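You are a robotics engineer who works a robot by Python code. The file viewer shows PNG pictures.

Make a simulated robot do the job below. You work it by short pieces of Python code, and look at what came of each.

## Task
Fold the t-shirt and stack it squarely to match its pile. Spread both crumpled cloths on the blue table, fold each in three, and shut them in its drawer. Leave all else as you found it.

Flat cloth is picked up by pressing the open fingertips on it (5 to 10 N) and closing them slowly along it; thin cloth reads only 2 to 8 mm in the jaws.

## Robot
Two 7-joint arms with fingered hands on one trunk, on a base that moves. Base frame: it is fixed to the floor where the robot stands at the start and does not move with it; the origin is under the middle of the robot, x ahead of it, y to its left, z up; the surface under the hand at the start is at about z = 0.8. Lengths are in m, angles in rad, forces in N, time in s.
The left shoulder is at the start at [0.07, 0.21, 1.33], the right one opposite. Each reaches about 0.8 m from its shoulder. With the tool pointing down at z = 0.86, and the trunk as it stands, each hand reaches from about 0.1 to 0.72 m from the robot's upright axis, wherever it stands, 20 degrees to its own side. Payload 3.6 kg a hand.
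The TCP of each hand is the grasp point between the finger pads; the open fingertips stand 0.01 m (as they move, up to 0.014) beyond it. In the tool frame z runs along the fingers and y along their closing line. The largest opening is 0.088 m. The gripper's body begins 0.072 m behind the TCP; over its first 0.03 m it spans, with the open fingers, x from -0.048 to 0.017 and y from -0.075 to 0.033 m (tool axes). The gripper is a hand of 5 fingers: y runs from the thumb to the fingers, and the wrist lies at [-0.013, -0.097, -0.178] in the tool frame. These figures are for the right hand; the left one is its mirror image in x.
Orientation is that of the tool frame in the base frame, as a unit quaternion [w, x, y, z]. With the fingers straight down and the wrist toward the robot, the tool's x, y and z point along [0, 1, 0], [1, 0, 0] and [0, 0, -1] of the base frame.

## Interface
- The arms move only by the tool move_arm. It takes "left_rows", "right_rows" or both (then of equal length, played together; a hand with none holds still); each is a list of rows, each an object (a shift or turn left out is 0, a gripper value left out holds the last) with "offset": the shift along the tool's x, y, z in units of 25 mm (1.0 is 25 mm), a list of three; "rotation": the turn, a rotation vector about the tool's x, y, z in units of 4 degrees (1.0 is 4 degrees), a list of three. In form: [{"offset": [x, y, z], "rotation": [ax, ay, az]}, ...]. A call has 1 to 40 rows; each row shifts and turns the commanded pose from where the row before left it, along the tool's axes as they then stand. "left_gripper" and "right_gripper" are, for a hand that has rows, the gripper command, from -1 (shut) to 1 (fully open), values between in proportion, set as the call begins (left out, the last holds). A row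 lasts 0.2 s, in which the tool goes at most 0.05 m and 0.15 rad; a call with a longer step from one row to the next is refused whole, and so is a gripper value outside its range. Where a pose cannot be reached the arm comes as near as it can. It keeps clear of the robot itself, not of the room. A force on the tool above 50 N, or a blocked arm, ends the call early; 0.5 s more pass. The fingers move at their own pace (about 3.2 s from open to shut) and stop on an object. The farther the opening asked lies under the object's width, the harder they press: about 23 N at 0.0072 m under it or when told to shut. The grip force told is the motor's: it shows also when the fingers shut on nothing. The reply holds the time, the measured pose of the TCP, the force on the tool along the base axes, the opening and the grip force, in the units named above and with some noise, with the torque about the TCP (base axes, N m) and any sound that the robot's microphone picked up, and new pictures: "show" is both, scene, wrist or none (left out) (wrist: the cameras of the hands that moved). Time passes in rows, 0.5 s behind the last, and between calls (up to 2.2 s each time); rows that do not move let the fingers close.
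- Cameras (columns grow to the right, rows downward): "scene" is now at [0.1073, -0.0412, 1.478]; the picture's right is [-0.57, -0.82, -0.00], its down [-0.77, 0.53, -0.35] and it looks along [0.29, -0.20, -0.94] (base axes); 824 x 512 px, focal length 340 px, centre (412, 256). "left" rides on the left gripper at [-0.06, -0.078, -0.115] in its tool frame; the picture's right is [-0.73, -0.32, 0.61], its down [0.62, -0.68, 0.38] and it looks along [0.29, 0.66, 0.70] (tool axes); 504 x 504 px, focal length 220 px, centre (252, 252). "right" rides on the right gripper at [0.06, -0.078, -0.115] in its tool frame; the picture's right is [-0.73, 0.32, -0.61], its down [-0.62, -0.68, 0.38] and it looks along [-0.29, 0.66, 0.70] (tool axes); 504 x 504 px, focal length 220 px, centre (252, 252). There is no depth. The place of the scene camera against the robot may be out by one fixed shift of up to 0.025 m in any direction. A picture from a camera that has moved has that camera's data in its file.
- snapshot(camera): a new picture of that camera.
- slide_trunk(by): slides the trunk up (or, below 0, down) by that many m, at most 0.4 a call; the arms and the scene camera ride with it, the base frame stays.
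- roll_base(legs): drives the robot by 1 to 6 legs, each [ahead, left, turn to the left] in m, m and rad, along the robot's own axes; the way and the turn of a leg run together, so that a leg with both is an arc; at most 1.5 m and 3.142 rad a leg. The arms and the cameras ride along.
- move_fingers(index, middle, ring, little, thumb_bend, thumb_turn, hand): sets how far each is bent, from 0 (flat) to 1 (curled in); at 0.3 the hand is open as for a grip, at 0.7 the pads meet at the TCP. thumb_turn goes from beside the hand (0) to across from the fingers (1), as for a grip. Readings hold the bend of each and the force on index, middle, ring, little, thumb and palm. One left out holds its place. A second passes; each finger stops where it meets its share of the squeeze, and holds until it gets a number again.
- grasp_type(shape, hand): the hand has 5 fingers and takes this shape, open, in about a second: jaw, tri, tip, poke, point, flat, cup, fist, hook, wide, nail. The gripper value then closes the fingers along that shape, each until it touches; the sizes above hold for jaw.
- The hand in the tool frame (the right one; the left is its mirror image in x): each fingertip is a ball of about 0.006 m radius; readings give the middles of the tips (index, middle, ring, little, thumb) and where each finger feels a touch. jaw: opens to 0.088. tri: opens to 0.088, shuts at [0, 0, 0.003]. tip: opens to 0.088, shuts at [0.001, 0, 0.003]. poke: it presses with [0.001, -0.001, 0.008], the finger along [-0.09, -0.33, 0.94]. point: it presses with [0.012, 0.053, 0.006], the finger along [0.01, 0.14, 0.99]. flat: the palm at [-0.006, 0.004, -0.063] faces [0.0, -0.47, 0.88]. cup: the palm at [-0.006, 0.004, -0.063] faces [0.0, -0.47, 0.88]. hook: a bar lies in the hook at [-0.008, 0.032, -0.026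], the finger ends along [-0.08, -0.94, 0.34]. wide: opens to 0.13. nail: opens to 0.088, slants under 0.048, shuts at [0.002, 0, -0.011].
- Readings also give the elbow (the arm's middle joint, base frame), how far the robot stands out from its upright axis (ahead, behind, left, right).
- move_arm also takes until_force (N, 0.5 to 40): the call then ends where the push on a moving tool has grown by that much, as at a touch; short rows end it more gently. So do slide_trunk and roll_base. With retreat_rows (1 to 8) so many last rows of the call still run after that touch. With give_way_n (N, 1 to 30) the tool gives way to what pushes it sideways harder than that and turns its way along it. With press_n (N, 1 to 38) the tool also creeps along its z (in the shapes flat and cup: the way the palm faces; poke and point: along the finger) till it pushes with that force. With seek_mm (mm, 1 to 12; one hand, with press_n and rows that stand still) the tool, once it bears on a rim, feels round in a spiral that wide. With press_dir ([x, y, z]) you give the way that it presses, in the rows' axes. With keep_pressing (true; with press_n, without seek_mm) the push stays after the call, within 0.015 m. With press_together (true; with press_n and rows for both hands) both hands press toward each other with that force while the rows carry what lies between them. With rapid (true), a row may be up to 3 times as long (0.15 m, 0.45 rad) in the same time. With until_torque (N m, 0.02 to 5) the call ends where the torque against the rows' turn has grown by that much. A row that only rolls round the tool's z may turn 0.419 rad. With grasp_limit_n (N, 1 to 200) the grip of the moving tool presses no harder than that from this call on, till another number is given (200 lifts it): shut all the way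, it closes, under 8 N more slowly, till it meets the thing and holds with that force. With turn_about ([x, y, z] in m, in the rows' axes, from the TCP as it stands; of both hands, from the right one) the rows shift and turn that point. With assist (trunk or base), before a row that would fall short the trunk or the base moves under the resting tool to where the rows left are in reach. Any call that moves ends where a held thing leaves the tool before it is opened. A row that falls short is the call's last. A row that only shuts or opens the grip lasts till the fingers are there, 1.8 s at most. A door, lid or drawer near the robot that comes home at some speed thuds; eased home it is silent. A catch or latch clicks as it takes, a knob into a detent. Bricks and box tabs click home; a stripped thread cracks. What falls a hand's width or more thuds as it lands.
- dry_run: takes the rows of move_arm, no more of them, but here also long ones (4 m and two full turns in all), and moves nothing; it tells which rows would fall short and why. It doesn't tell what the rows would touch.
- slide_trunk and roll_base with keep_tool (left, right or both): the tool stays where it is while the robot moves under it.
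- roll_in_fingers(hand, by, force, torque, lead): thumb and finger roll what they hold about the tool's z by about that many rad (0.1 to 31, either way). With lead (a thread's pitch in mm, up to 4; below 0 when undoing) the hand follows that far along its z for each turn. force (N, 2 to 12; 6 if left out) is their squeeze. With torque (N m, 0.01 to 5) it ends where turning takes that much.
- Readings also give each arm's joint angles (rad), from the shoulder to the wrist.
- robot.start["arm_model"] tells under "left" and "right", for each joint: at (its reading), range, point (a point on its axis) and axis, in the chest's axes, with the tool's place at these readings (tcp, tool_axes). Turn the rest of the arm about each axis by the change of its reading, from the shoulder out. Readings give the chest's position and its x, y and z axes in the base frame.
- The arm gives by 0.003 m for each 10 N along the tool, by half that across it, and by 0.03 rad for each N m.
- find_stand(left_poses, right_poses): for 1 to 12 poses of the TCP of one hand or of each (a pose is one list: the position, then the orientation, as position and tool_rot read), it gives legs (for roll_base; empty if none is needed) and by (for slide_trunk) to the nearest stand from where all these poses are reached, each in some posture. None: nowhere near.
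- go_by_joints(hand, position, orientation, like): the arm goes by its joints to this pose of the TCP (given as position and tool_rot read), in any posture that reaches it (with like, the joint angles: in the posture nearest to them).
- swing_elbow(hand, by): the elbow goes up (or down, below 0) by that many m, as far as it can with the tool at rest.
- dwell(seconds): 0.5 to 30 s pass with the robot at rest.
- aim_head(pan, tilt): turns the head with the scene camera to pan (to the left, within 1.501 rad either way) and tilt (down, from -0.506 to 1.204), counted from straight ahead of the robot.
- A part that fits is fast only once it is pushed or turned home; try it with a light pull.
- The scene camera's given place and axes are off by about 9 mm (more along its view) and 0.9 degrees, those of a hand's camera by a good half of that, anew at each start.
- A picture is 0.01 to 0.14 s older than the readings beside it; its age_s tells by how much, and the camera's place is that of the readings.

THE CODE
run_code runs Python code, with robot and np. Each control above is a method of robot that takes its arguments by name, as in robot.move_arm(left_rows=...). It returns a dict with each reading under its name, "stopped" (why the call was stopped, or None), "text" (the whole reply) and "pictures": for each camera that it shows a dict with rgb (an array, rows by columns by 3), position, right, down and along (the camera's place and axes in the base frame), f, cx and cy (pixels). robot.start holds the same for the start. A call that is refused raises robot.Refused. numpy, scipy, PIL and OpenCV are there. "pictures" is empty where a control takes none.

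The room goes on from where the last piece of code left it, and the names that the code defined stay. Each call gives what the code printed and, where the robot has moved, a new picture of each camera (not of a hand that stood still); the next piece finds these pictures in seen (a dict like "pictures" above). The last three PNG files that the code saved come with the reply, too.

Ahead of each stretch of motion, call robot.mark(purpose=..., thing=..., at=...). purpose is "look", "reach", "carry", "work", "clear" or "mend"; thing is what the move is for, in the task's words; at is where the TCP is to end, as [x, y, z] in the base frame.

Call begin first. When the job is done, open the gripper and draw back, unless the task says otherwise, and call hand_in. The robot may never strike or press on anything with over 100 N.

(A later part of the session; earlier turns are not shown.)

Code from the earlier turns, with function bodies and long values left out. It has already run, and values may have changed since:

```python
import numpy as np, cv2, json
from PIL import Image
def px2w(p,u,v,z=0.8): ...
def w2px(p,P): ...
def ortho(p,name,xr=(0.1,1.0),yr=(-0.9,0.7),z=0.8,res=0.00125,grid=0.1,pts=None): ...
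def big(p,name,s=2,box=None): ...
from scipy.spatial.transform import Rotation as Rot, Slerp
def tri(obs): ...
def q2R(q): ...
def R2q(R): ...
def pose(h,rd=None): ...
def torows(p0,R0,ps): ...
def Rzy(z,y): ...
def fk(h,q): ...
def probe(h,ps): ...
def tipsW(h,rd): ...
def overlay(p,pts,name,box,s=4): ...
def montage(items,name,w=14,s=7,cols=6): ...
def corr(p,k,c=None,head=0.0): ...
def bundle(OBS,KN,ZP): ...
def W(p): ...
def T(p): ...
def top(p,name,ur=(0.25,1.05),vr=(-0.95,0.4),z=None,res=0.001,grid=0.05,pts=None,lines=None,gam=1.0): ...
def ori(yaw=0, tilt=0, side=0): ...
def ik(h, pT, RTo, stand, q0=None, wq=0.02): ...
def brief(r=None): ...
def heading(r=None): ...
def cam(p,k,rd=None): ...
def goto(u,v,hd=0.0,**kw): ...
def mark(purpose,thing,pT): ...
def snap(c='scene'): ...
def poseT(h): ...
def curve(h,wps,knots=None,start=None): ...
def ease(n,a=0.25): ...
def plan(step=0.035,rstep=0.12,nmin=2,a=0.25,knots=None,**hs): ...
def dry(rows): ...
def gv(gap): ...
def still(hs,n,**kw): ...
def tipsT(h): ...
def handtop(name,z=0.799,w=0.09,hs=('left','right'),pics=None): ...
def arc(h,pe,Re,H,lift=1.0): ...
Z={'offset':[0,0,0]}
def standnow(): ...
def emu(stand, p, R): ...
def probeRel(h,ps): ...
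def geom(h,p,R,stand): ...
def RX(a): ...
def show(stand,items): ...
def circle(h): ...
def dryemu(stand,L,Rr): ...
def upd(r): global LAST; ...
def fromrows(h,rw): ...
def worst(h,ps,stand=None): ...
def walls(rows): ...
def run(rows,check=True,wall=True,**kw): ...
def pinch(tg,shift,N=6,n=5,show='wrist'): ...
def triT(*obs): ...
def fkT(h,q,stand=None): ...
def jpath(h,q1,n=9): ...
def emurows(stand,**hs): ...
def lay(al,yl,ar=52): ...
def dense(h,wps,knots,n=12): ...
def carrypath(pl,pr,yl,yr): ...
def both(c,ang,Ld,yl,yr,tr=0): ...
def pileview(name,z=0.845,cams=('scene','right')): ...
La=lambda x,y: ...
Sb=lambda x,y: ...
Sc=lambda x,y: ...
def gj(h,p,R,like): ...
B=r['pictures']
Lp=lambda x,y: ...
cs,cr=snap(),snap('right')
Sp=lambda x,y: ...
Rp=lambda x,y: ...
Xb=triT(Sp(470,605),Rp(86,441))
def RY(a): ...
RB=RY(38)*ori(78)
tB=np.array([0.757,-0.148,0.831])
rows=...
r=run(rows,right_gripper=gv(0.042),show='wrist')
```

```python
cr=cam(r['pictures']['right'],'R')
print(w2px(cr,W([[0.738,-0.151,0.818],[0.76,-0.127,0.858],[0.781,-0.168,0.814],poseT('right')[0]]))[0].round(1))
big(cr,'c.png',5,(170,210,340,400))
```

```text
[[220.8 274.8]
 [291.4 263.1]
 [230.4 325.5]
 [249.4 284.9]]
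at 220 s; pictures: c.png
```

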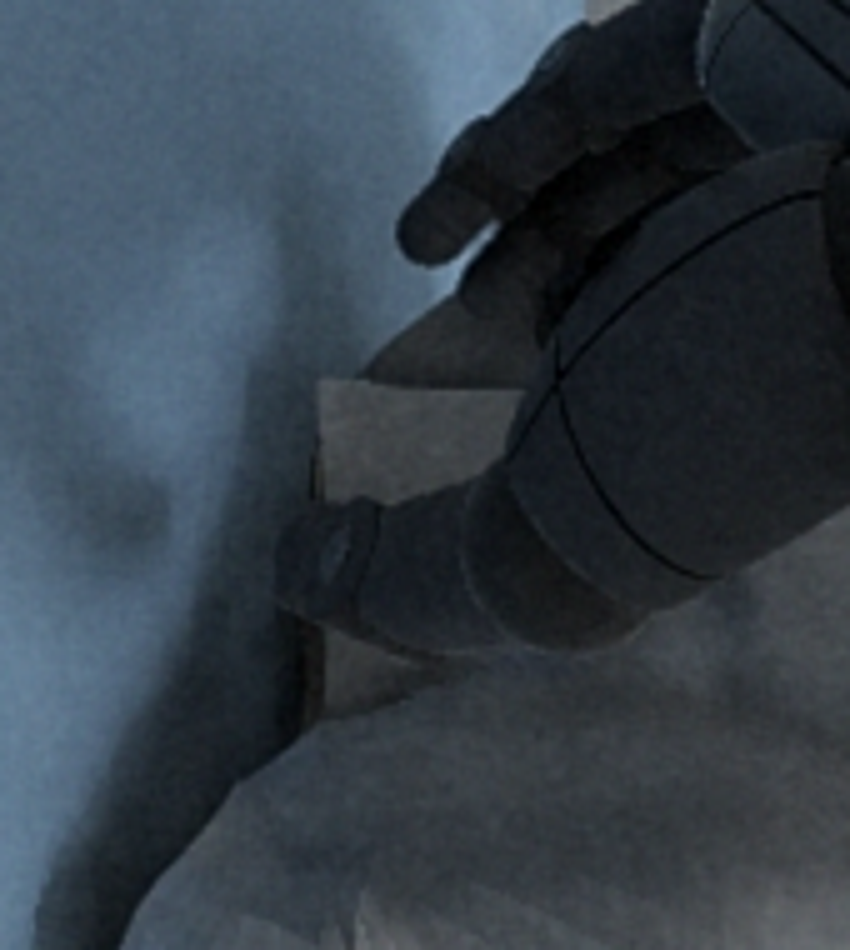

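```python
for z in (0.815,0.825): print(T(px2w(cr,234,286,z)).round(3))
rows=plan(right=[(tB+[0.016,-0.007,-0.002],None)],nmin=3,a=0,step=0.006);rows['right_rows']+=[Z]*6
r=run(rows,right_gripper=-1,show='wrist');A=r['pictures']['right']
print(r['right_fingertips'])
mark('carry','grey cloth',[0.78,-0.33,1.2])
r=run(plan(right=[((0.74,-0.22,0.92),RY(35)*ori(60))],step=0.02))
big(A,'c.png',4,(170,210,340,400))
```

```text
[ 0.769 -0.142  0.815]
[ 0.746 -0.154  0.825]
dry n=10: every row is in reach
   right {'elbow': (-0.49, -0.29), 'v': (np.float64(-0.313), np.float64(-0.086)), 'umax': np.float64(0.82), 'bodyz': np.float64(0.848)}
t=223.9 stopped=None
 left T=[ 0.7801 -0.1372  1.2091] z=[ 0.64 -0.3  -0.71] y=[ 0.64 -0.3   0.71] F=[1.2, 1.3, -0.7] gap=0.0043 gf=10.8 ff=[0.1, 0.0, 0.1, 0.0, 0.1, 0.0] elbowT=[0.42 0.05 1.06] q=[0.288, 0.614, 0.012, 2.286, 0.771, -0.967, 0.115]
 right T=[ 0.7727 -0.1562  0.8286] z=[ 0.62  0.   -0.79] y=[0.16 0.98 0.13] F=[0.4, 0.0, 0.1] gap=0.0000 gf=9.8 ff=[0.0, 0.1, 0.0, 0.0, 0.0, 0.0] elbowT=[ 0.52 -0.49  1.07] q=[0.688, -0.094, -1.375, 0.967, -0.031, -0.419, 0.045]
 chestT=[ 0.252 -0.338  1.297] head=0.003 odo=[0.2736, -0.3181, 0.085]
 EXTRA: right joints allow a turn about the tool's z of: [0.175, -0.349] | stops so far: 2
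[[0.0053, 0.0037, 0.0045], [-0.0101, -0.0022, 0.0046], [-0.0232, -0.0018, -0.0001], [-0.0356, 0.0005, -0.0101], [0.0002, -0.0031, 0.0023]]
dry n=8: every row is in reach
   right {'elbow': (-0.59, -0.25), 'v': (np.float64(-0.371), np.float64(-0.097)), 'umax': np.float64(0.818), 'bodyz': np.float64(0.853)}
t=226.7 stopped=None
 left T=[ 0.7801 -0.1371  1.2091] z=[ 0.64 -0.3  -0.71] y=[ 0.64 -0.3   0.71] F=[1.2, 1.2, -0.1] gap=0.0043 gf=9.6 ff=[0.0, 0.1, 0.0, 0.0, 0.1, 0.0] elbowT=[0.42 0.05 1.07] q=[0.286, 0.616, 0.014, 2.285, 0.773, -0.965, 0.113]
 right T=[ 0.7401 -0.2198  0.9202] z=[ 0.57 -0.   -0.82] y=[0.41 0.87 0.29] F=[1.1, -0.2, 0.2] gap=0.0000 gf=3.0 ff=[0.0, 0.0, 0.0, 0.0, 0.0, 0.0] elbowT=[ 0.49 -0.58  1.04] q=[0.571, 0.194, -1.237, 1.644, -0.136, -0.819, 0.265]
 chestT=[ 0.251 -0.338  1.298] head=0.003 odo=[0.2736, -0.3181, 0.085]
 EXTRA: right joints allow a turn about the tool's z of: [0.873, -2.618] | stops so far: 2
at 227 s; pictures: scene, right, c.png
```

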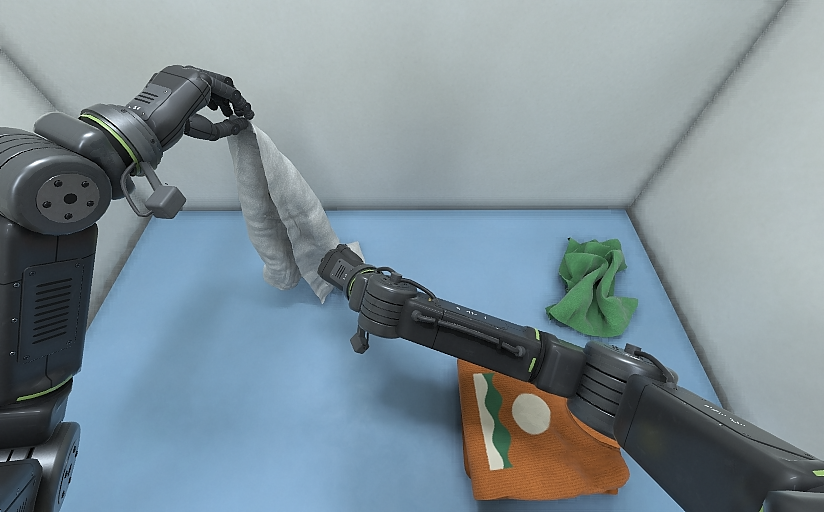

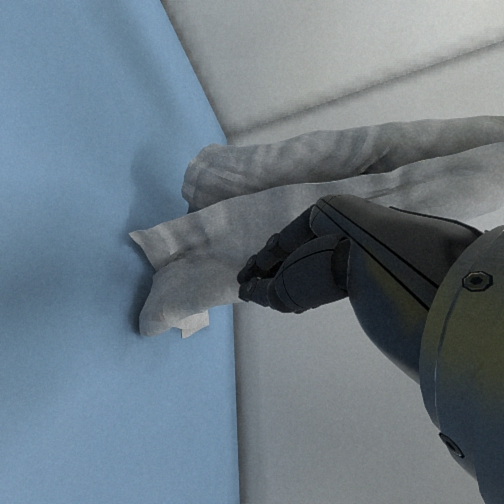

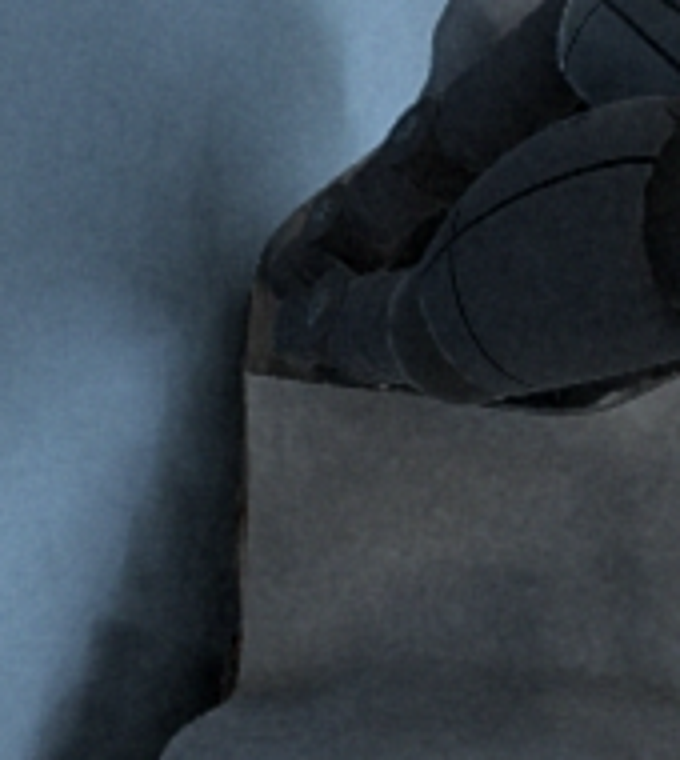

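```python
mark('mend','grey cloth second corner',[0.74,-0.16,0.81])
rows=plan(left=[((0.845,-0.115,1.09),ori(-25,40))],right=[((0.70,-0.24,0.89),ori(35,10))],step=0.02)
r=run(rows,right_gripper=gv(0.026))
cs,cr=snap(),snap('right')
big(cs,'b.png',6,(240,180,400,330))
big(cr,'c.png',3,(60,60,330,330))
```

```text
dry n=9: every row is in reach
   left {'elbow': (-0.33, 0.17), 'v': (np.float64(-0.172), np.float64(0.037)), 'umax': np.float64(0.907), 'bodyz': np.float64(1.103)}
   right {'elbow': (-0.61, -0.25), 'v': (np.float64(-0.383), np.float64(-0.159)), 'umax': np.float64(0.798), 'bodyz': np.float64(0.939)}
t=230.8 stopped=None
 left T=[ 0.8448 -0.116   1.0898] z=[ 0.58 -0.28 -0.76] y=[ 0.69 -0.32  0.64] F=[0.9, 1.1, -0.2] gap=0.0043 gf=9.5 ff=[0.1, 0.0, 0.0, 0.0, 0.1, 0.0] elbowT=[0.41 0.04 1.06] q=[0.269, 0.607, -0.138, 1.895, 0.88, -0.677, -0.164]
 right T=[ 0.6999 -0.24    0.8899] z=[ 0.14  0.1  -0.99] y=[0.81 0.57 0.17] F=[1.2, 0.5, 1.2] gap=0.0261 gf=0.1 ff=[0.0, 0.1, 0.0, 0.0, 0.1, 0.1] elbowT=[ 0.46 -0.58  1.02] q=[0.41, 0.168, -1.045, 1.702, 0.047, -1.03, 0.548]
 chestT=[ 0.251 -0.338  1.297] head=0.003 odo=[0.2736, -0.3181, 0.085]
 EXTRA: left joints allow a turn about the tool's z of: [3.491, -1.047] | right joints allow a turn about the tool's z of: [0.698, -2.793] | stops so far: 2
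at 231 s; pictures: scene, right, left, b.png, c.png
```

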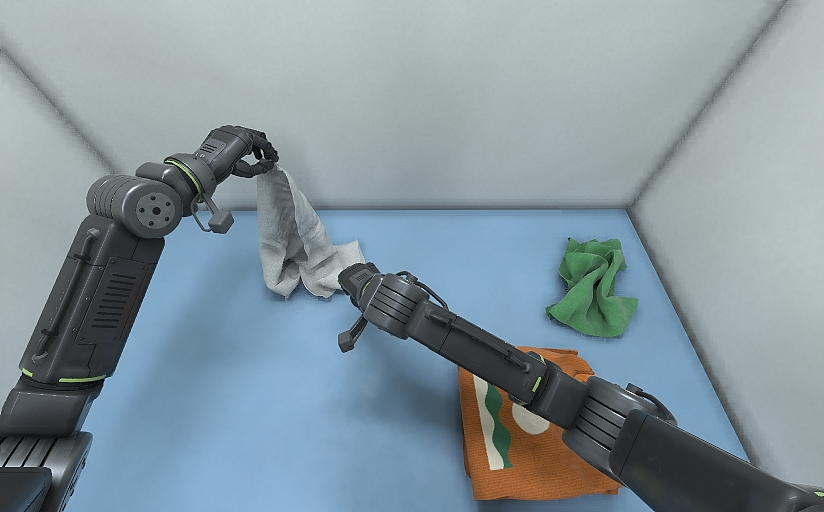

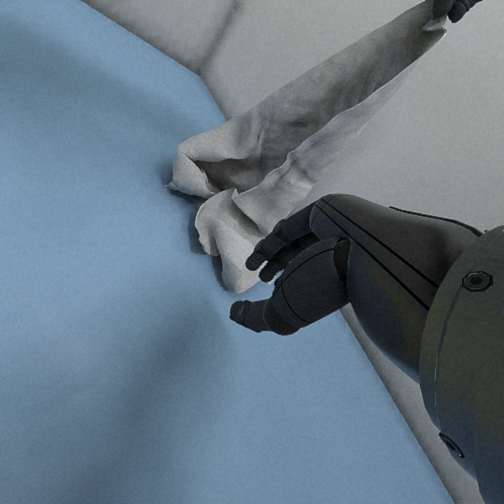

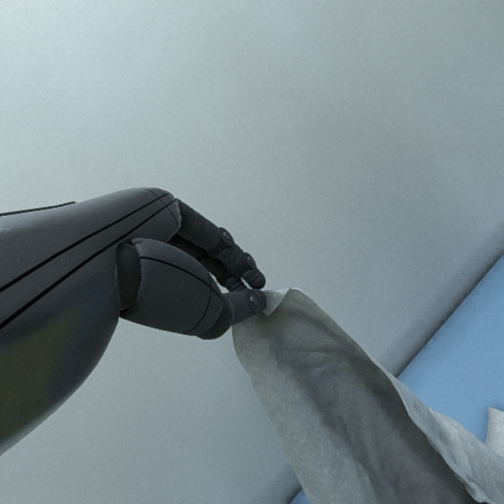

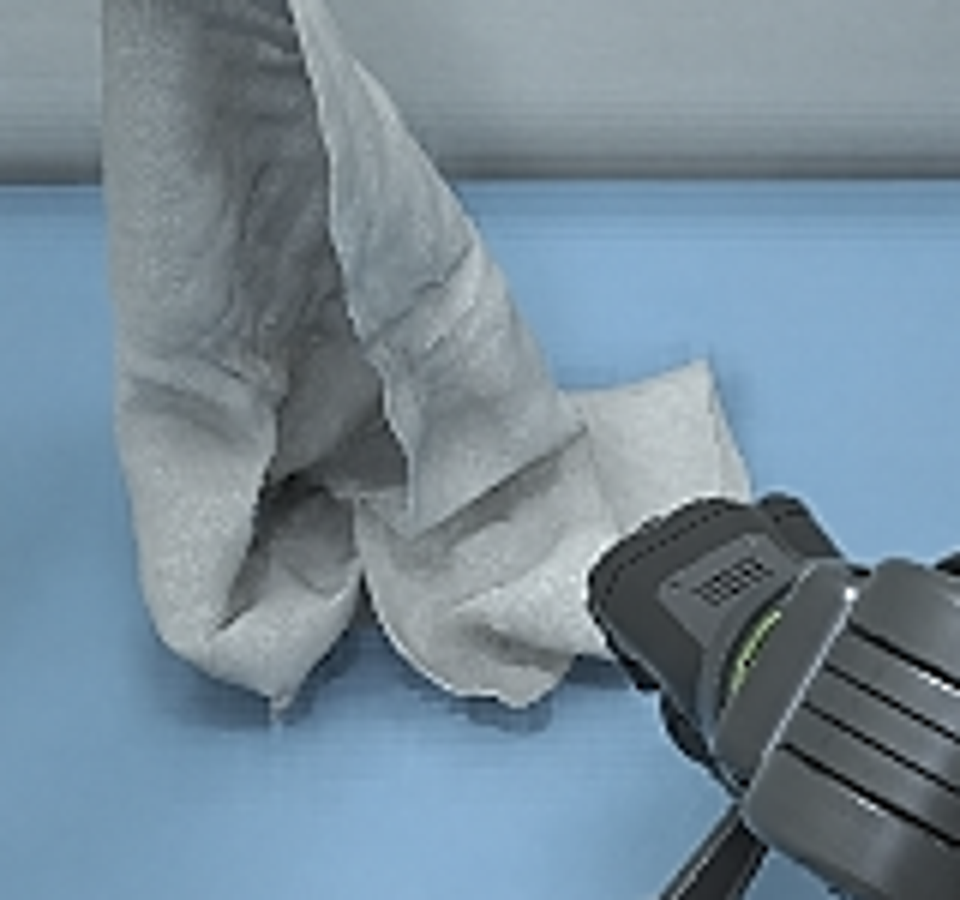

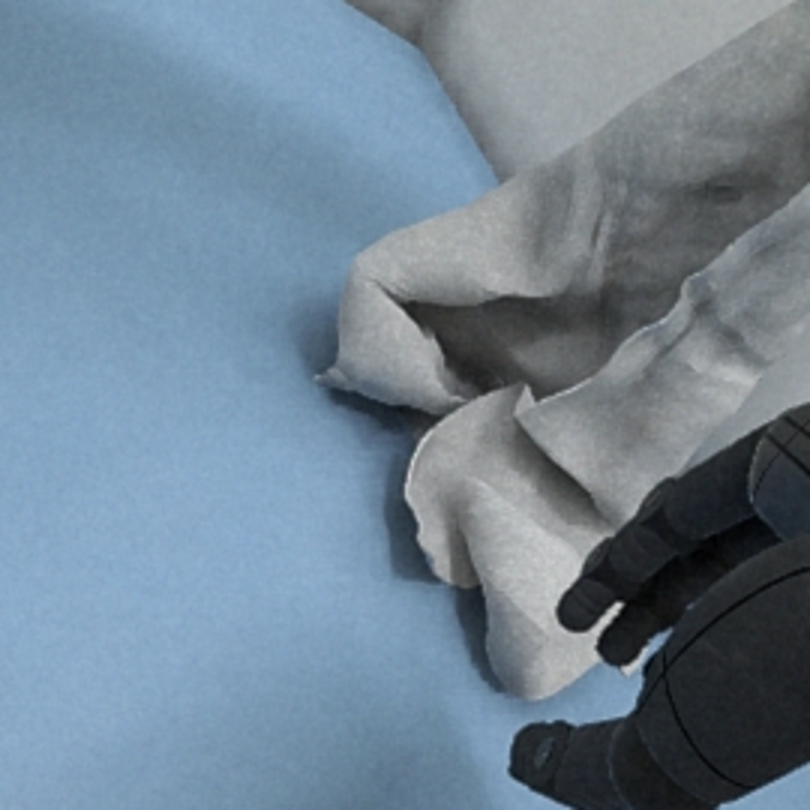

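```python
big(cr,'c.png',9,(180,175,270,295))
big(cs,'b.png',14,(290,255,355,310))
Sp=lambda x,y:(cs,240+x/6,180+y/6);Rp=lambda x,y:(cr,60+x/3,60+y/3)
print('B',triT(Sp(522,706),Rp(447,583)),triT(Sp(565,660),Rp(478,585)))
print('edge',triT(Sp(495,698),Rp(422,545)),triT(Sp(470,697),Rp(415,525)),triT(Sp(400,650),Rp(408,480)),triT(Sp(357,497),Rp(525,385)))
print('D',triT(Sp(277,722),Rp(315,380)))
```

```text
B (array([ 0.745, -0.175,  0.819]), [[3.4, -0.8], [-3.9, -5.4]]) (array([ 0.764, -0.182,  0.815]), [[0.9, -0.2], [-1.0, -1.4]])
edge (array([ 0.755, -0.157,  0.806]), [[1.1, -0.5], [-1.7, -1.5]]) (array([ 0.755, -0.148,  0.807]), [[1.2, -0.6], [-1.8, -1.5]]) (array([ 0.79, -0.11,  0.78]), [[0.6, -0.4], [-1.0, -0.7]]) (array([ 0.814, -0.107,  0.848]), [[0.5, -0.3], [-0.7, -0.6]])
D (array([ 0.746, -0.078,  0.804]), [[-0.1, 0.1], [0.2, 0.1]])
at 231 s; pictures: c.png, b.png
```

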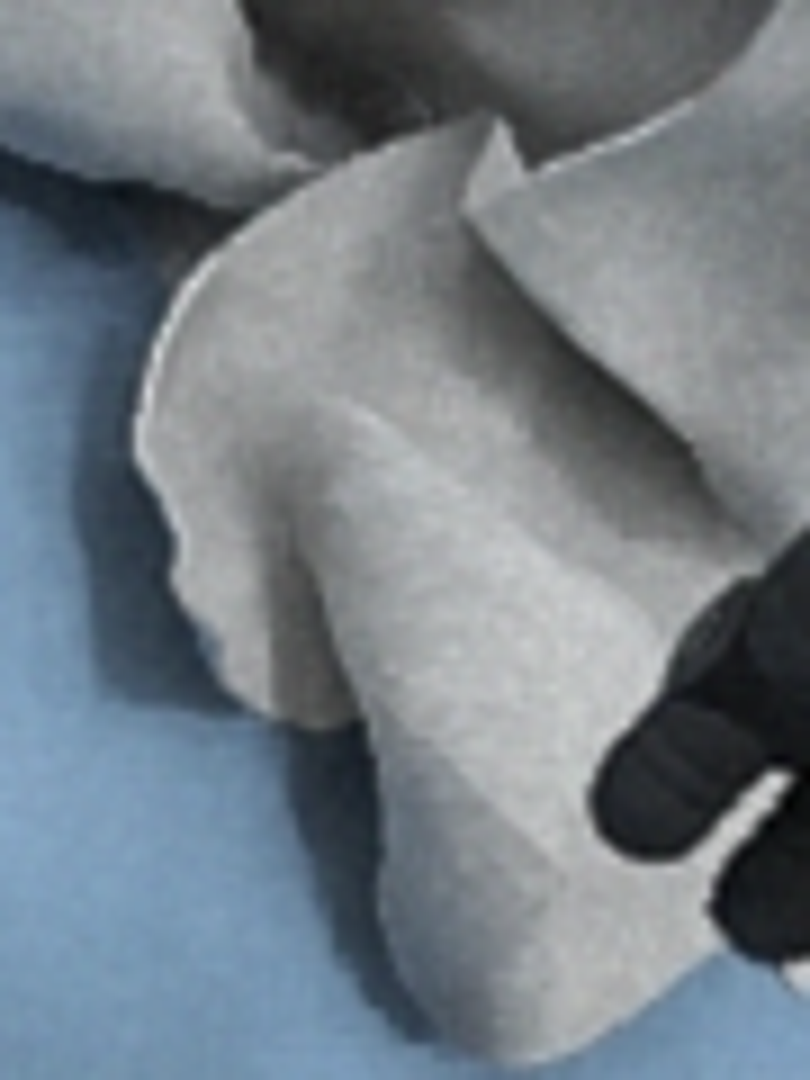

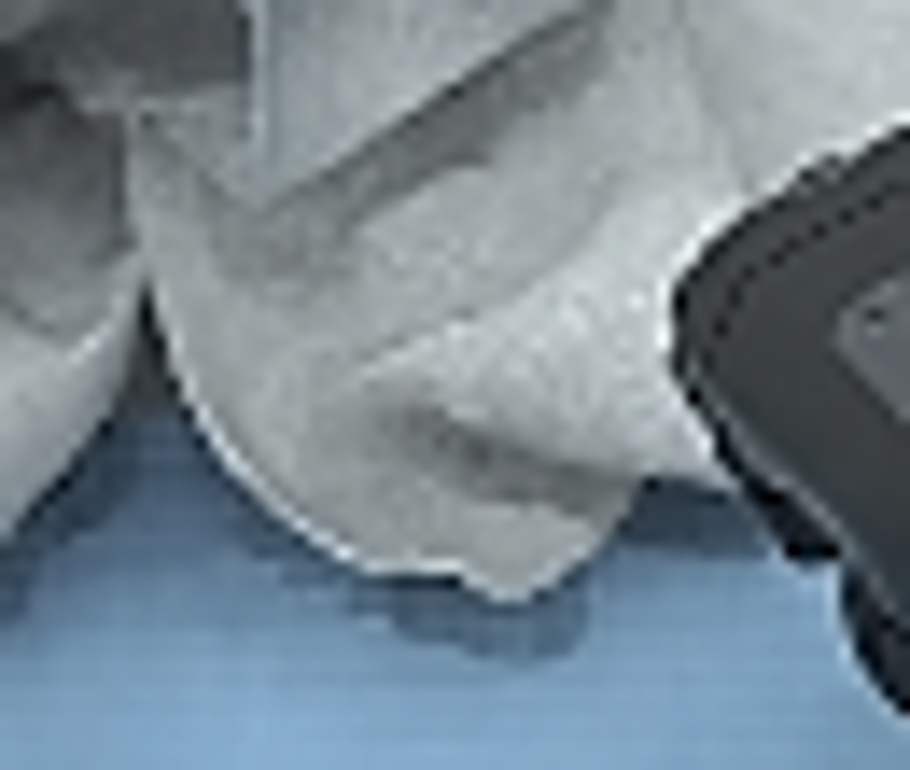

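```python
Sp=lambda x,y:(cs,290+x/14,255+y/14);Rp=lambda x,y:(cr,180+x/9,175+y/9)
print('fold tip',triT(Sp(515,598),Rp(235,690)))
print('notch',triT(Sp(460,575),Rp(175,585)))
print('bend',triT(Sp(370,573),Rp(138,440)))
print('ridge start',triT(Sp(365,385),Rp(320,400)))
print('ridge/front',triT(Sp(635,485),Rp(360,715)))
a=top(cs,None,ur=(0.70,0.86),vr=(-0.24,-0.04),z=0.815,res=0.0003,grid=0.02);b=top(cr,None,ur=(0.70,0.86),vr=(-0.24,-0.04),z=0.815,res=0.0003,grid=0.02)
Image.fromarray(np.hstack([a,b])).save('a.png')
```

```text
fold tip (array([ 0.748, -0.172,  0.815]), [[2.5, -0.7], [-3.0, -3.7]])
notch (array([ 0.755, -0.156,  0.807]), [[0.4, -0.2], [-0.7, -0.6]])
bend (array([ 0.745, -0.147,  0.824]), [[-0.3, 0.3], [0.6, 0.4]])
ridge start (array([ 0.777, -0.141,  0.825]), [[-0.2, 0.1], [0.2, 0.2]])
ridge/front (array([ 0.764, -0.184,  0.818]), [[0.3, -0.0], [-0.3, -0.5]])
at 231 s; pictures: a.png
```

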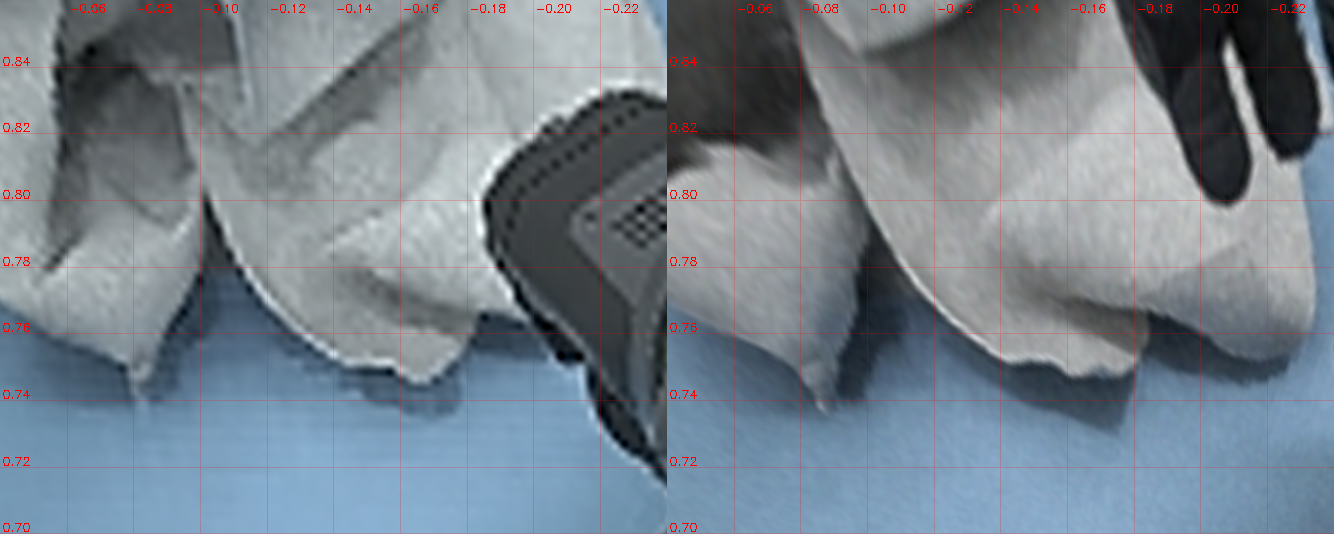

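```python
rows=plan(right=[((0.738,-0.165,0.855),ori(5)),((0.7485,-0.153,0.832),ori(0)),((0.749,-0.153,0.8125),ori(0))],step=0.02,rstep=0.13,knots=[0.55,0.78,1])
r=run(rows,right_gripper=gv(0.021),show='wrist');A=r['pictures']['right']
r=still(['right'],3,press_n=5)
r=still(['right'],6,press_n=5,right_gripper=-1,show='wrist');B=r['pictures']['right']
print(r['right_fingertips'])
mark('carry','grey cloth',[0.78,-0.33,1.2])
r=run(plan(right=[((0.725,-0.20,0.89),ori(5,10))],step=0.02))
Image.fromarray(np.hstack([A['rgb'][150:400,130:380],B['rgb'][150:400,130:380]])).resize((1250,625),Image.BICUBIC).save('a.png')
```

```text
dry n=12: right hand would fall short: row 8, 9, 10, 11 (row 8: the arm would meet the robot's body; short by 0.007 m and 0.017 rad; the last pose is in reach with the trunk moved by -0.1 m; with assist the robot looks for a place from which the rows are in reach)
Traceback (most recent call last):
  File "code84", line 3, in <module>
    r=run(rows,right_gripper=gv(0.021),show='wrist');A=r['pictures']['right']
  File "code29", line 25, in run
    if check and not dry(rows): raise RuntimeError('not in reach')
                                ^^^^^^^^^^^^^^^^^^^^^^^^^^^^^^^^^^
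RuntimeError: not in reach
at 231 s; pictures: scene
```

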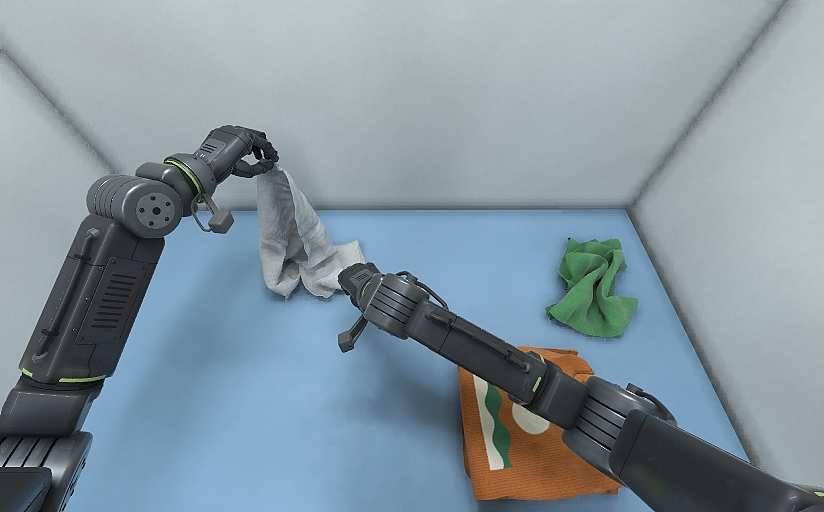

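```python
s1=(0.24,-0.225,0.0,standnow()[3]);print(geom('left',*poseT('left'),s1))
r=goto(*s1[:3],keep_tool='both');brief()
rows=plan(right=[((0.738,-0.165,0.855),ori(5)),((0.7485,-0.153,0.832),ori(0)),((0.749,-0.153,0.8125),ori(0))],step=0.02,rstep=0.13,knots=[0.55,0.78,1])
r=run(rows,right_gripper=gv(0.021),show='wrist');A=r['pictures']['right']
big(A,'a.png',4,(150,150,350,380))
```

```text
(np.float64(0.39384021123747903), 28, (-0.25, 0.21))
t=234.1 stopped=None
 left T=[ 0.8442 -0.1189  1.0906] z=[ 0.58 -0.28 -0.76] y=[ 0.69 -0.32  0.65] F=[0.8, 1.0, 0.1] gap=0.0043 gf=10.3 ff=[0.1, 0.0, 0.1, 0.0, 0.0, 0.1] elbowT=[0.44 0.07 1.03] q=[0.335, 0.298, -0.267, 1.934, 0.469, -0.803, -0.024]
 right T=[ 0.6998 -0.2425  0.8902] z=[ 0.14  0.1  -0.99] y=[0.81 0.56 0.17] F=[0.7, 0.8, 0.9] gap=0.0261 gf=0.0 ff=[0.0, 0.1, 0.0, 0.0, 0.1, 0.0] elbowT=[ 0.43 -0.56  1.04] q=[0.375, 0.497, -0.965, 1.894, 0.237, -0.93, 0.492]
 chestT=[ 0.245 -0.227  1.297] head=-0.000 odo=[0.2632, -0.2064, 0.082]
 EXTRA: stops so far: 2
dry n=12: every row is in reach
   right {'elbow': (-0.59, -0.15), 'v': (np.float64(-0.376), np.float64(-0.068)), 'umax': np.float64(0.809), 'bodyz': np.float64(0.893)}
t=236.9 stopped=None
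 left T=[ 0.8442 -0.118   1.0905] z=[ 0.58 -0.28 -0.76] y=[ 0.69 -0.32  0.65] F=[1.0, 1.1, -0.4] gap=0.0043 gf=10.4 ff=[0.0, 0.0, 0.0, 0.1, 0.0, 0.0] elbowT=[0.44 0.07 1.03] q=[0.335, 0.298, -0.267, 1.934, 0.469, -0.803, -0.024]
 right T=[ 0.7487 -0.1522  0.8136] z=[-0.  0. -1.] y=[ 1. -0. -0.] F=[-0.2, 0.4, 4.1] gap=0.0209 gf=0.0 ff=[0.0, 0.1, 0.0, 0.0, 0.0, 0.1] elbowT=[ 0.48 -0.4   1.04] q=[0.55, -0.035, -1.103, 1.176, -0.112, -1.166, 1.147]
 chestT=[ 0.245 -0.226  1.297] head=-0.000 odo=[0.2632, -0.2064, 0.082]
 EXTRA: right joints allow a turn about the tool's z of: [0.349, -1.745] | stops so far: 2
at 237 s; pictures: scene, right, a.png
```

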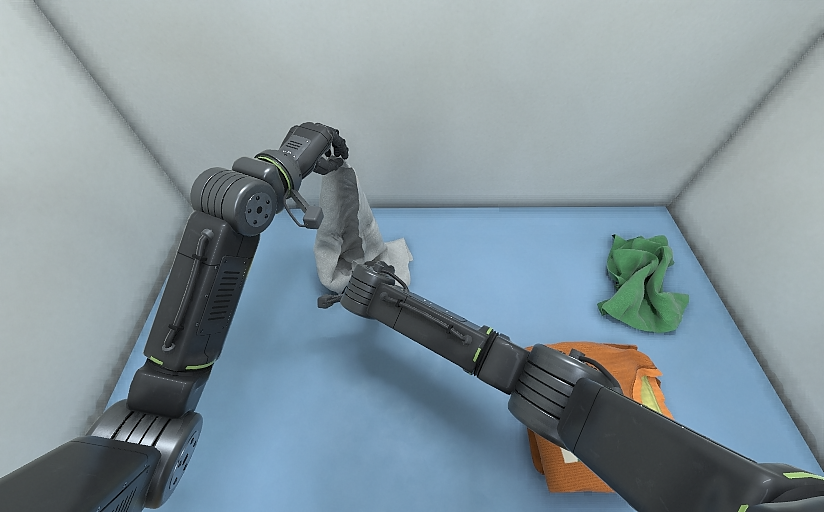

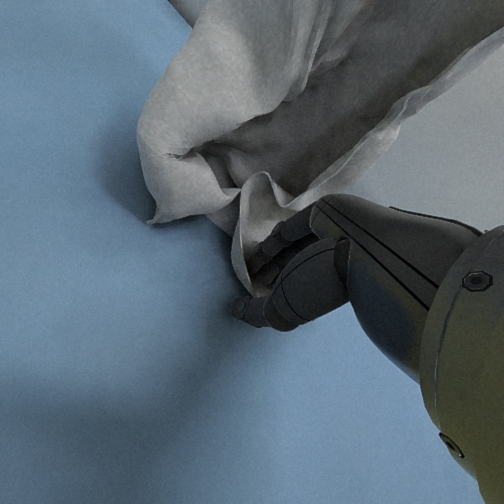

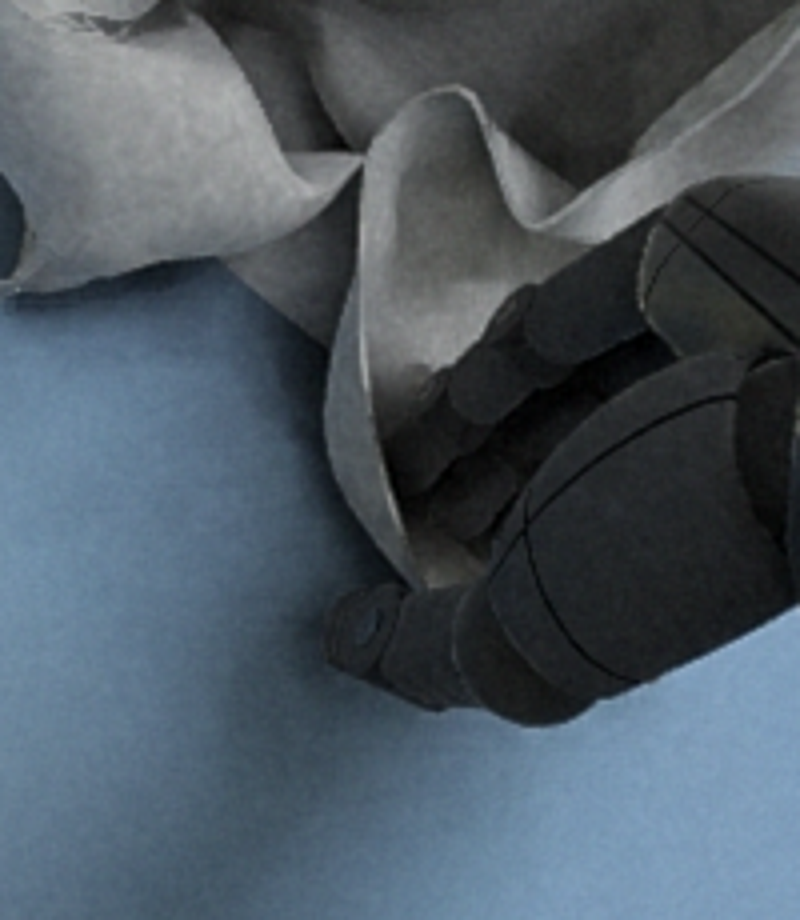

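```python
r=run({'right_rows':[{'offset':[0,0.006/4/0.025,0]}]*4+[Z]*4},check=False,press_n=5,right_gripper=-1,grasp_limit_n=8,show='wrist');B=r['pictures']['right']
print(r['right_fingertips'])
mark('carry','grey cloth',[0.78,-0.33,1.2])
r=run(plan(right=[((0.735,-0.20,0.90),ori(5,10))],step=0.02))
big(B,'a.png',4,(150,150,350,380))
```

```text
right {'elbow': (-0.42, -0.18), 'v': (np.float64(-0.225), np.float64(-0.067)), 'umax': np.float64(0.815), 'bodyz': np.float64(0.894)}
t=238.8 stopped=None
 left T=[ 0.8443 -0.1179  1.0904] z=[ 0.58 -0.28 -0.76] y=[ 0.69 -0.32  0.65] F=[1.0, 0.9, -0.4] gap=0.0043 gf=10.0 ff=[0.1, 0.0, 0.0, 0.0, 0.0, 0.0] elbowT=[0.44 0.07 1.03] q=[0.335, 0.298, -0.267, 1.932, 0.469, -0.803, -0.024]
 right T=[ 0.7555 -0.1516  0.8121] z=[-0.  0. -1.] y=[ 1. -0. -0.] F=[0.1, 0.9, 5.4] gap=0.0000 gf=7.8 ff=[0.0, 0.0, 0.0, 0.0, 0.0, 0.0] elbowT=[ 0.49 -0.4   1.05] q=[0.564, -0.049, -1.098, 1.136, -0.105, -1.143, 1.14]
 chestT=[ 0.245 -0.226  1.297] head=-0.000 odo=[0.2632, -0.2064, 0.082]
 EXTRA: right joints allow a turn about the tool's z of: [0.349, -1.745] | stops so far: 2
[[0.0063, 0.0039, 0.0038], [-0.0098, 0.0023, 0.0042], [-0.0243, -0.0007, 0.0], [-0.0353, 0.0005, -0.0107], [-0.0009, -0.0049, 0.0042]]
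dry n=7: every row is in reach
   right {'elbow': (-0.51, -0.14), 'v': (np.float64(-0.284), np.float64(-0.071)), 'umax': np.float64(0.814), 'bodyz': np.float64(0.897)}
t=241.8 stopped=None
 left T=[ 0.8446 -0.1183  1.0903] z=[ 0.58 -0.28 -0.76] y=[ 0.69 -0.33  0.64] F=[0.5, 1.0, -0.7] gap=0.0043 gf=10.2 ff=[0.0, 0.0, 0.0, 0.0, 0.0, 0.1] elbowT=[0.44 0.07 1.03] q=[0.335, 0.298, -0.267, 1.932, 0.469, -0.801, -0.024]
 right T=[ 0.7355 -0.2004  0.8974] z=[ 0.17  0.01 -0.98] y=[0.98 0.09 0.18] F=[0.2, 0.3, 0.2] gap=0.0000 gf=8.1 ff=[0.0, 0.0, 0.0, 0.0, 0.1, 0.0] elbowT=[ 0.47 -0.48  1.04] q=[0.501, 0.23, -1.107, 1.709, -0.166, -1.307, 1.084]
 chestT=[ 0.245 -0.226  1.297] head=-0.000 odo=[0.2632, -0.2064, 0.082]
 EXTRA: right joints allow a turn about the tool's z of: [0.349, -3.316] | stops so far: 2
at 242 s; pictures: scene, right, a.png
```

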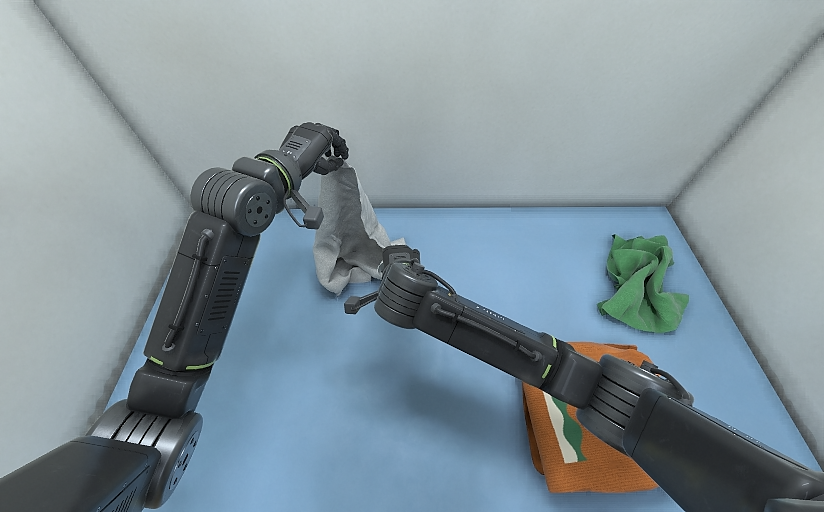

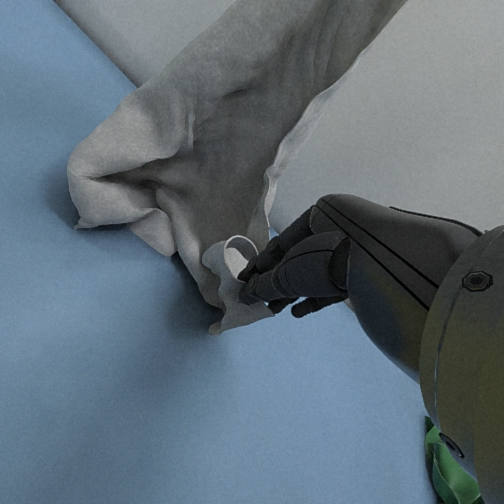

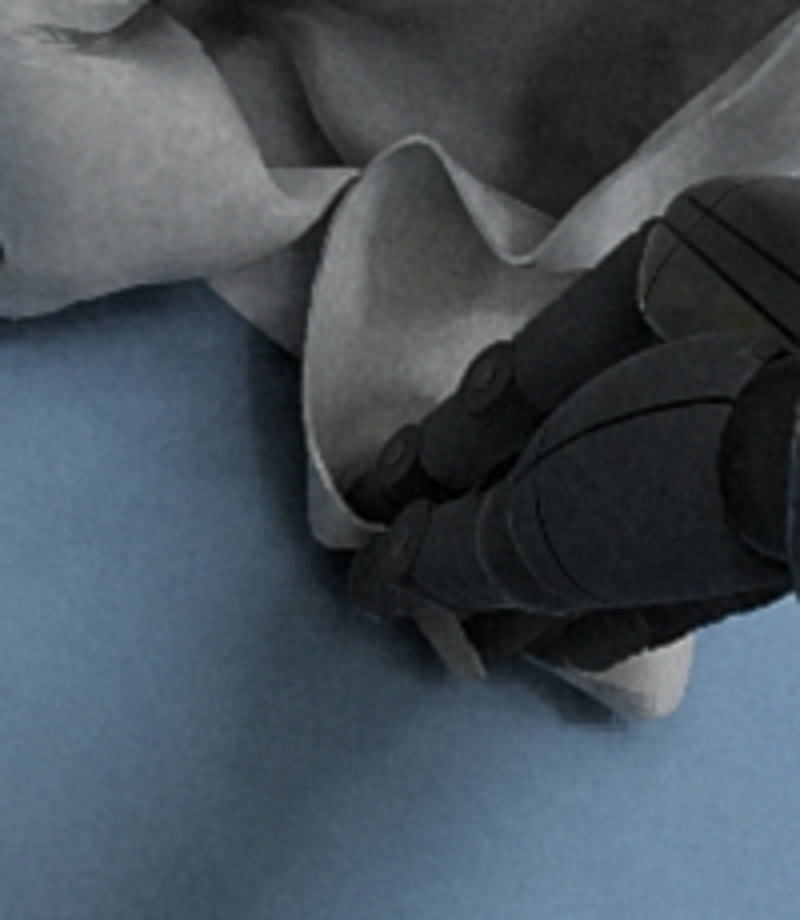

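```python
mark('work','grey cloth, spread',[0.80,-0.29,1.22])
rows=plan(left=[((0.82,-0.05,1.16),ori(-22,42)),((0.80,0.02,1.22),ori(-15,45))],right=[((0.765,-0.26,1.06),ori(10,30)),((0.80,-0.295,1.22),ori(15,45))],step=0.03,knots=[0.5,1])
r=run(rows)
```

```text
dry n=15: every row is in reach
   left {'elbow': (-0.25, 0.28), 'v': (np.float64(-0.153), np.float64(0.143)), 'umax': np.float64(0.905), 'bodyz': np.float64(1.106)}
   right {'elbow': (-0.64, -0.14), 'v': (np.float64(-0.418), np.float64(-0.128)), 'umax': np.float64(0.853), 'bodyz': np.float64(0.969)}
Traceback (most recent call last):
  File "code87", line 4, in <module>
    r=run(rows)
  File "code29", line 26, in run
    if not walls(rows) and wall: raise RuntimeError('may touch a wall')
                                 ^^^^^^^^^^^^^^^^^^^^^^^^^^^^^^^^^^^^^^
RuntimeError: may touch a wall
at 242 s; pictures: scene
```

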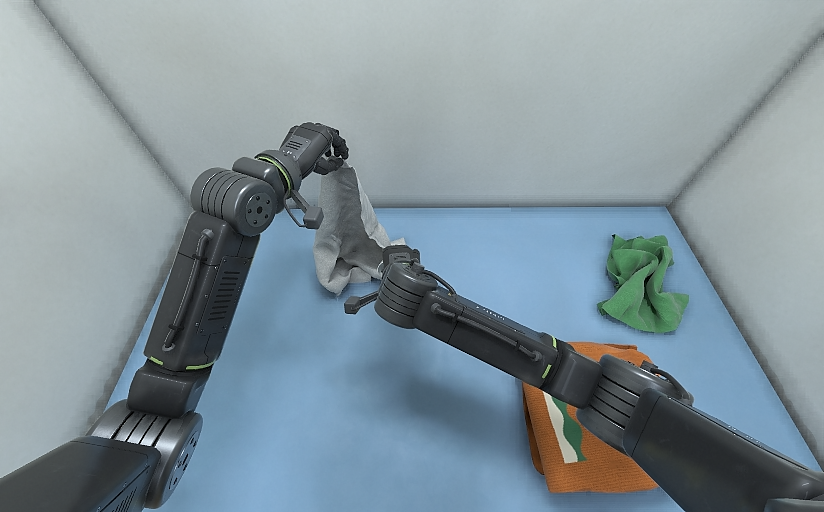

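```python
s1=(0.11,-0.245,0.0,standnow()[3]);print(geom('left',*poseT('left'),s1),geom('right',*poseT('right'),s1))
r=goto(*s1[:3],keep_tool='both');brief()
rows=plan(left=[((0.83,-0.05,1.16),ori(-20,42)),((0.82,0.02,1.22),ori(-12,45))],right=[((0.775,-0.26,1.06),ori(10,30)),((0.82,-0.295,1.22),ori(12,45))],step=0.03,knots=[0.5,1])
r=run(rows)
```

```text
(np.float64(0.5181703196525387), 33, (-0.18, 0.12)) (np.float64(0.5457192151138406), 30, (-0.45, -0.22))
t=245.8 stopped=None
 left T=[ 0.8406 -0.1183  1.0897] z=[ 0.58 -0.28 -0.76] y=[ 0.69 -0.32  0.64] F=[0.7, 0.7, -0.7] gap=0.0043 gf=10.2 ff=[0.1, 0.1, 0.0, 0.0, 0.0, 0.0] elbowT=[0.39 0.04 1.1 ] q=[0.747, 0.278, -0.387, 1.269, 0.775, -0.567, -0.279]
 right T=[ 0.7315 -0.2004  0.8973] z=[ 0.17  0.01 -0.98] y=[0.98 0.09 0.18] F=[0.4, -0.1, 1.2] gap=0.0000 gf=8.5 ff=[0.0, 0.1, 0.1, 0.1, 0.0, 0.0] elbowT=[ 0.4  -0.43  1.09] q=[0.773, 0.003, -1.025, 1.072, -0.01, -0.988, 0.969]
 chestT=[ 0.107 -0.243  1.297] head=-0.000 odo=[0.1215, -0.2361, 0.082]
 EXTRA: stops so far: 2
dry n=16: every row is in reach
   left {'elbow': (-0.18, 0.2), 'v': (np.float64(-0.153), np.float64(0.133)), 'umax': np.float64(0.902), 'bodyz': np.float64(1.105)}
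   right {'elbow': (-0.58, -0.2), 'v': (np.float64(-0.408), np.float64(-0.127)), 'umax': np.float64(0.871), 'bodyz': np.float64(0.968)}
t=250.2 stopped=None
 left T=[0.8195 0.0199 1.2202] z=[ 0.69 -0.15 -0.71] y=[ 0.69 -0.15  0.71] F=[1.6, 1.1, -0.5] gap=0.0043 gf=9.5 ff=[0.0, 0.0, 0.0, 0.1, 0.0, 0.0] elbowT=[0.38 0.1  1.12] q=[0.768, 0.471, -0.171, 1.55, 0.634, -0.799, -0.037]
 right T=[ 0.8188 -0.2951  1.2217] z=[ 0.69  0.15 -0.71] y=[0.69 0.15 0.71] F=[0.9, -0.7, -0.3] gap=0.0000 gf=7.9 ff=[0.0, 0.1, 0.0, 0.0, 0.0, 0.0] elbowT=[ 0.44 -0.54  1.17] q=[1.045, 0.353, -0.841, 1.555, 0.08, -0.883, 0.815]
 chestT=[ 0.107 -0.243  1.298] head=-0.000 odo=[0.1216, -0.2361, 0.082]
 EXTRA: left joints allow a turn about the tool's z of: [1.745, -1.745] | right joints allow a turn about the tool's z of: [1.222, -0.698] | stops so far: 2
at 250 s; pictures: scene, right, left
```

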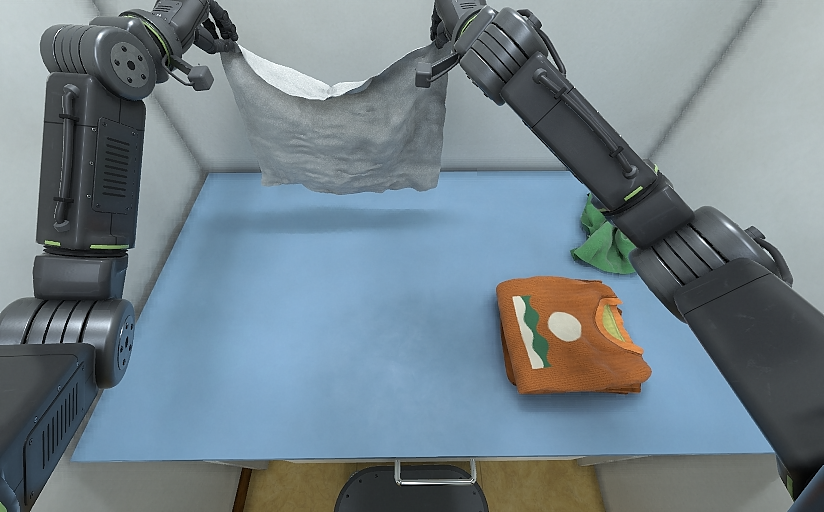

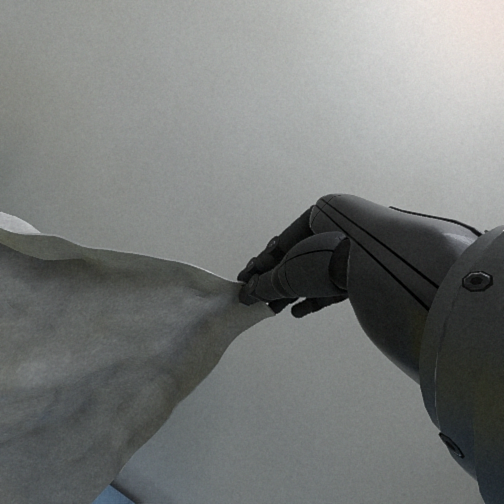

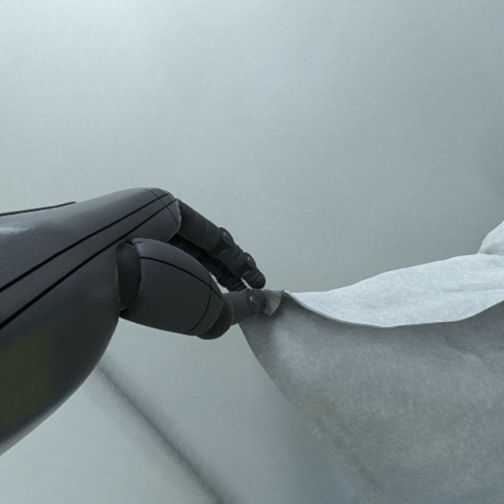

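```python
brief()
S=snap('scene'); L=snap('left'); R=snap('right')
from PIL import Image
Image.fromarray(S['rgb']).resize((1648,1024),Image.LANCZOS).save('s.png')
Image.fromarray(np.hstack([L['rgb'],R['rgb']])).resize((1512,756),Image.LANCZOS).save('h.png')
```

```text
t=250.2 stopped=None
 left T=[0.8195 0.0199 1.2202] z=[ 0.69 -0.15 -0.71] y=[ 0.69 -0.15  0.71] F=[1.6, 1.1, -0.5] gap=0.0043 gf=9.5 ff=[0.0, 0.0, 0.0, 0.1, 0.0, 0.0] elbowT=[0.38 0.1  1.12] q=[0.768, 0.471, -0.171, 1.55, 0.634, -0.799, -0.037]
 right T=[ 0.8188 -0.2951  1.2217] z=[ 0.69  0.15 -0.71] y=[0.69 0.15 0.71] F=[0.9, -0.7, -0.3] gap=0.0000 gf=7.9 ff=[0.0, 0.1, 0.0, 0.0, 0.0, 0.0] elbowT=[ 0.44 -0.54  1.17] q=[1.045, 0.353, -0.841, 1.555, 0.08, -0.883, 0.815]
 chestT=[ 0.107 -0.243  1.298] head=-0.000 odo=[0.1216, -0.2361, 0.082]
 EXTRA: left joints allow a turn about the tool's z of: [1.745, -1.745] | right joints allow a turn about the tool's z of: [1.222, -0.698] | stops so far: 2
at 251 s; pictures: s.png, h.png
```

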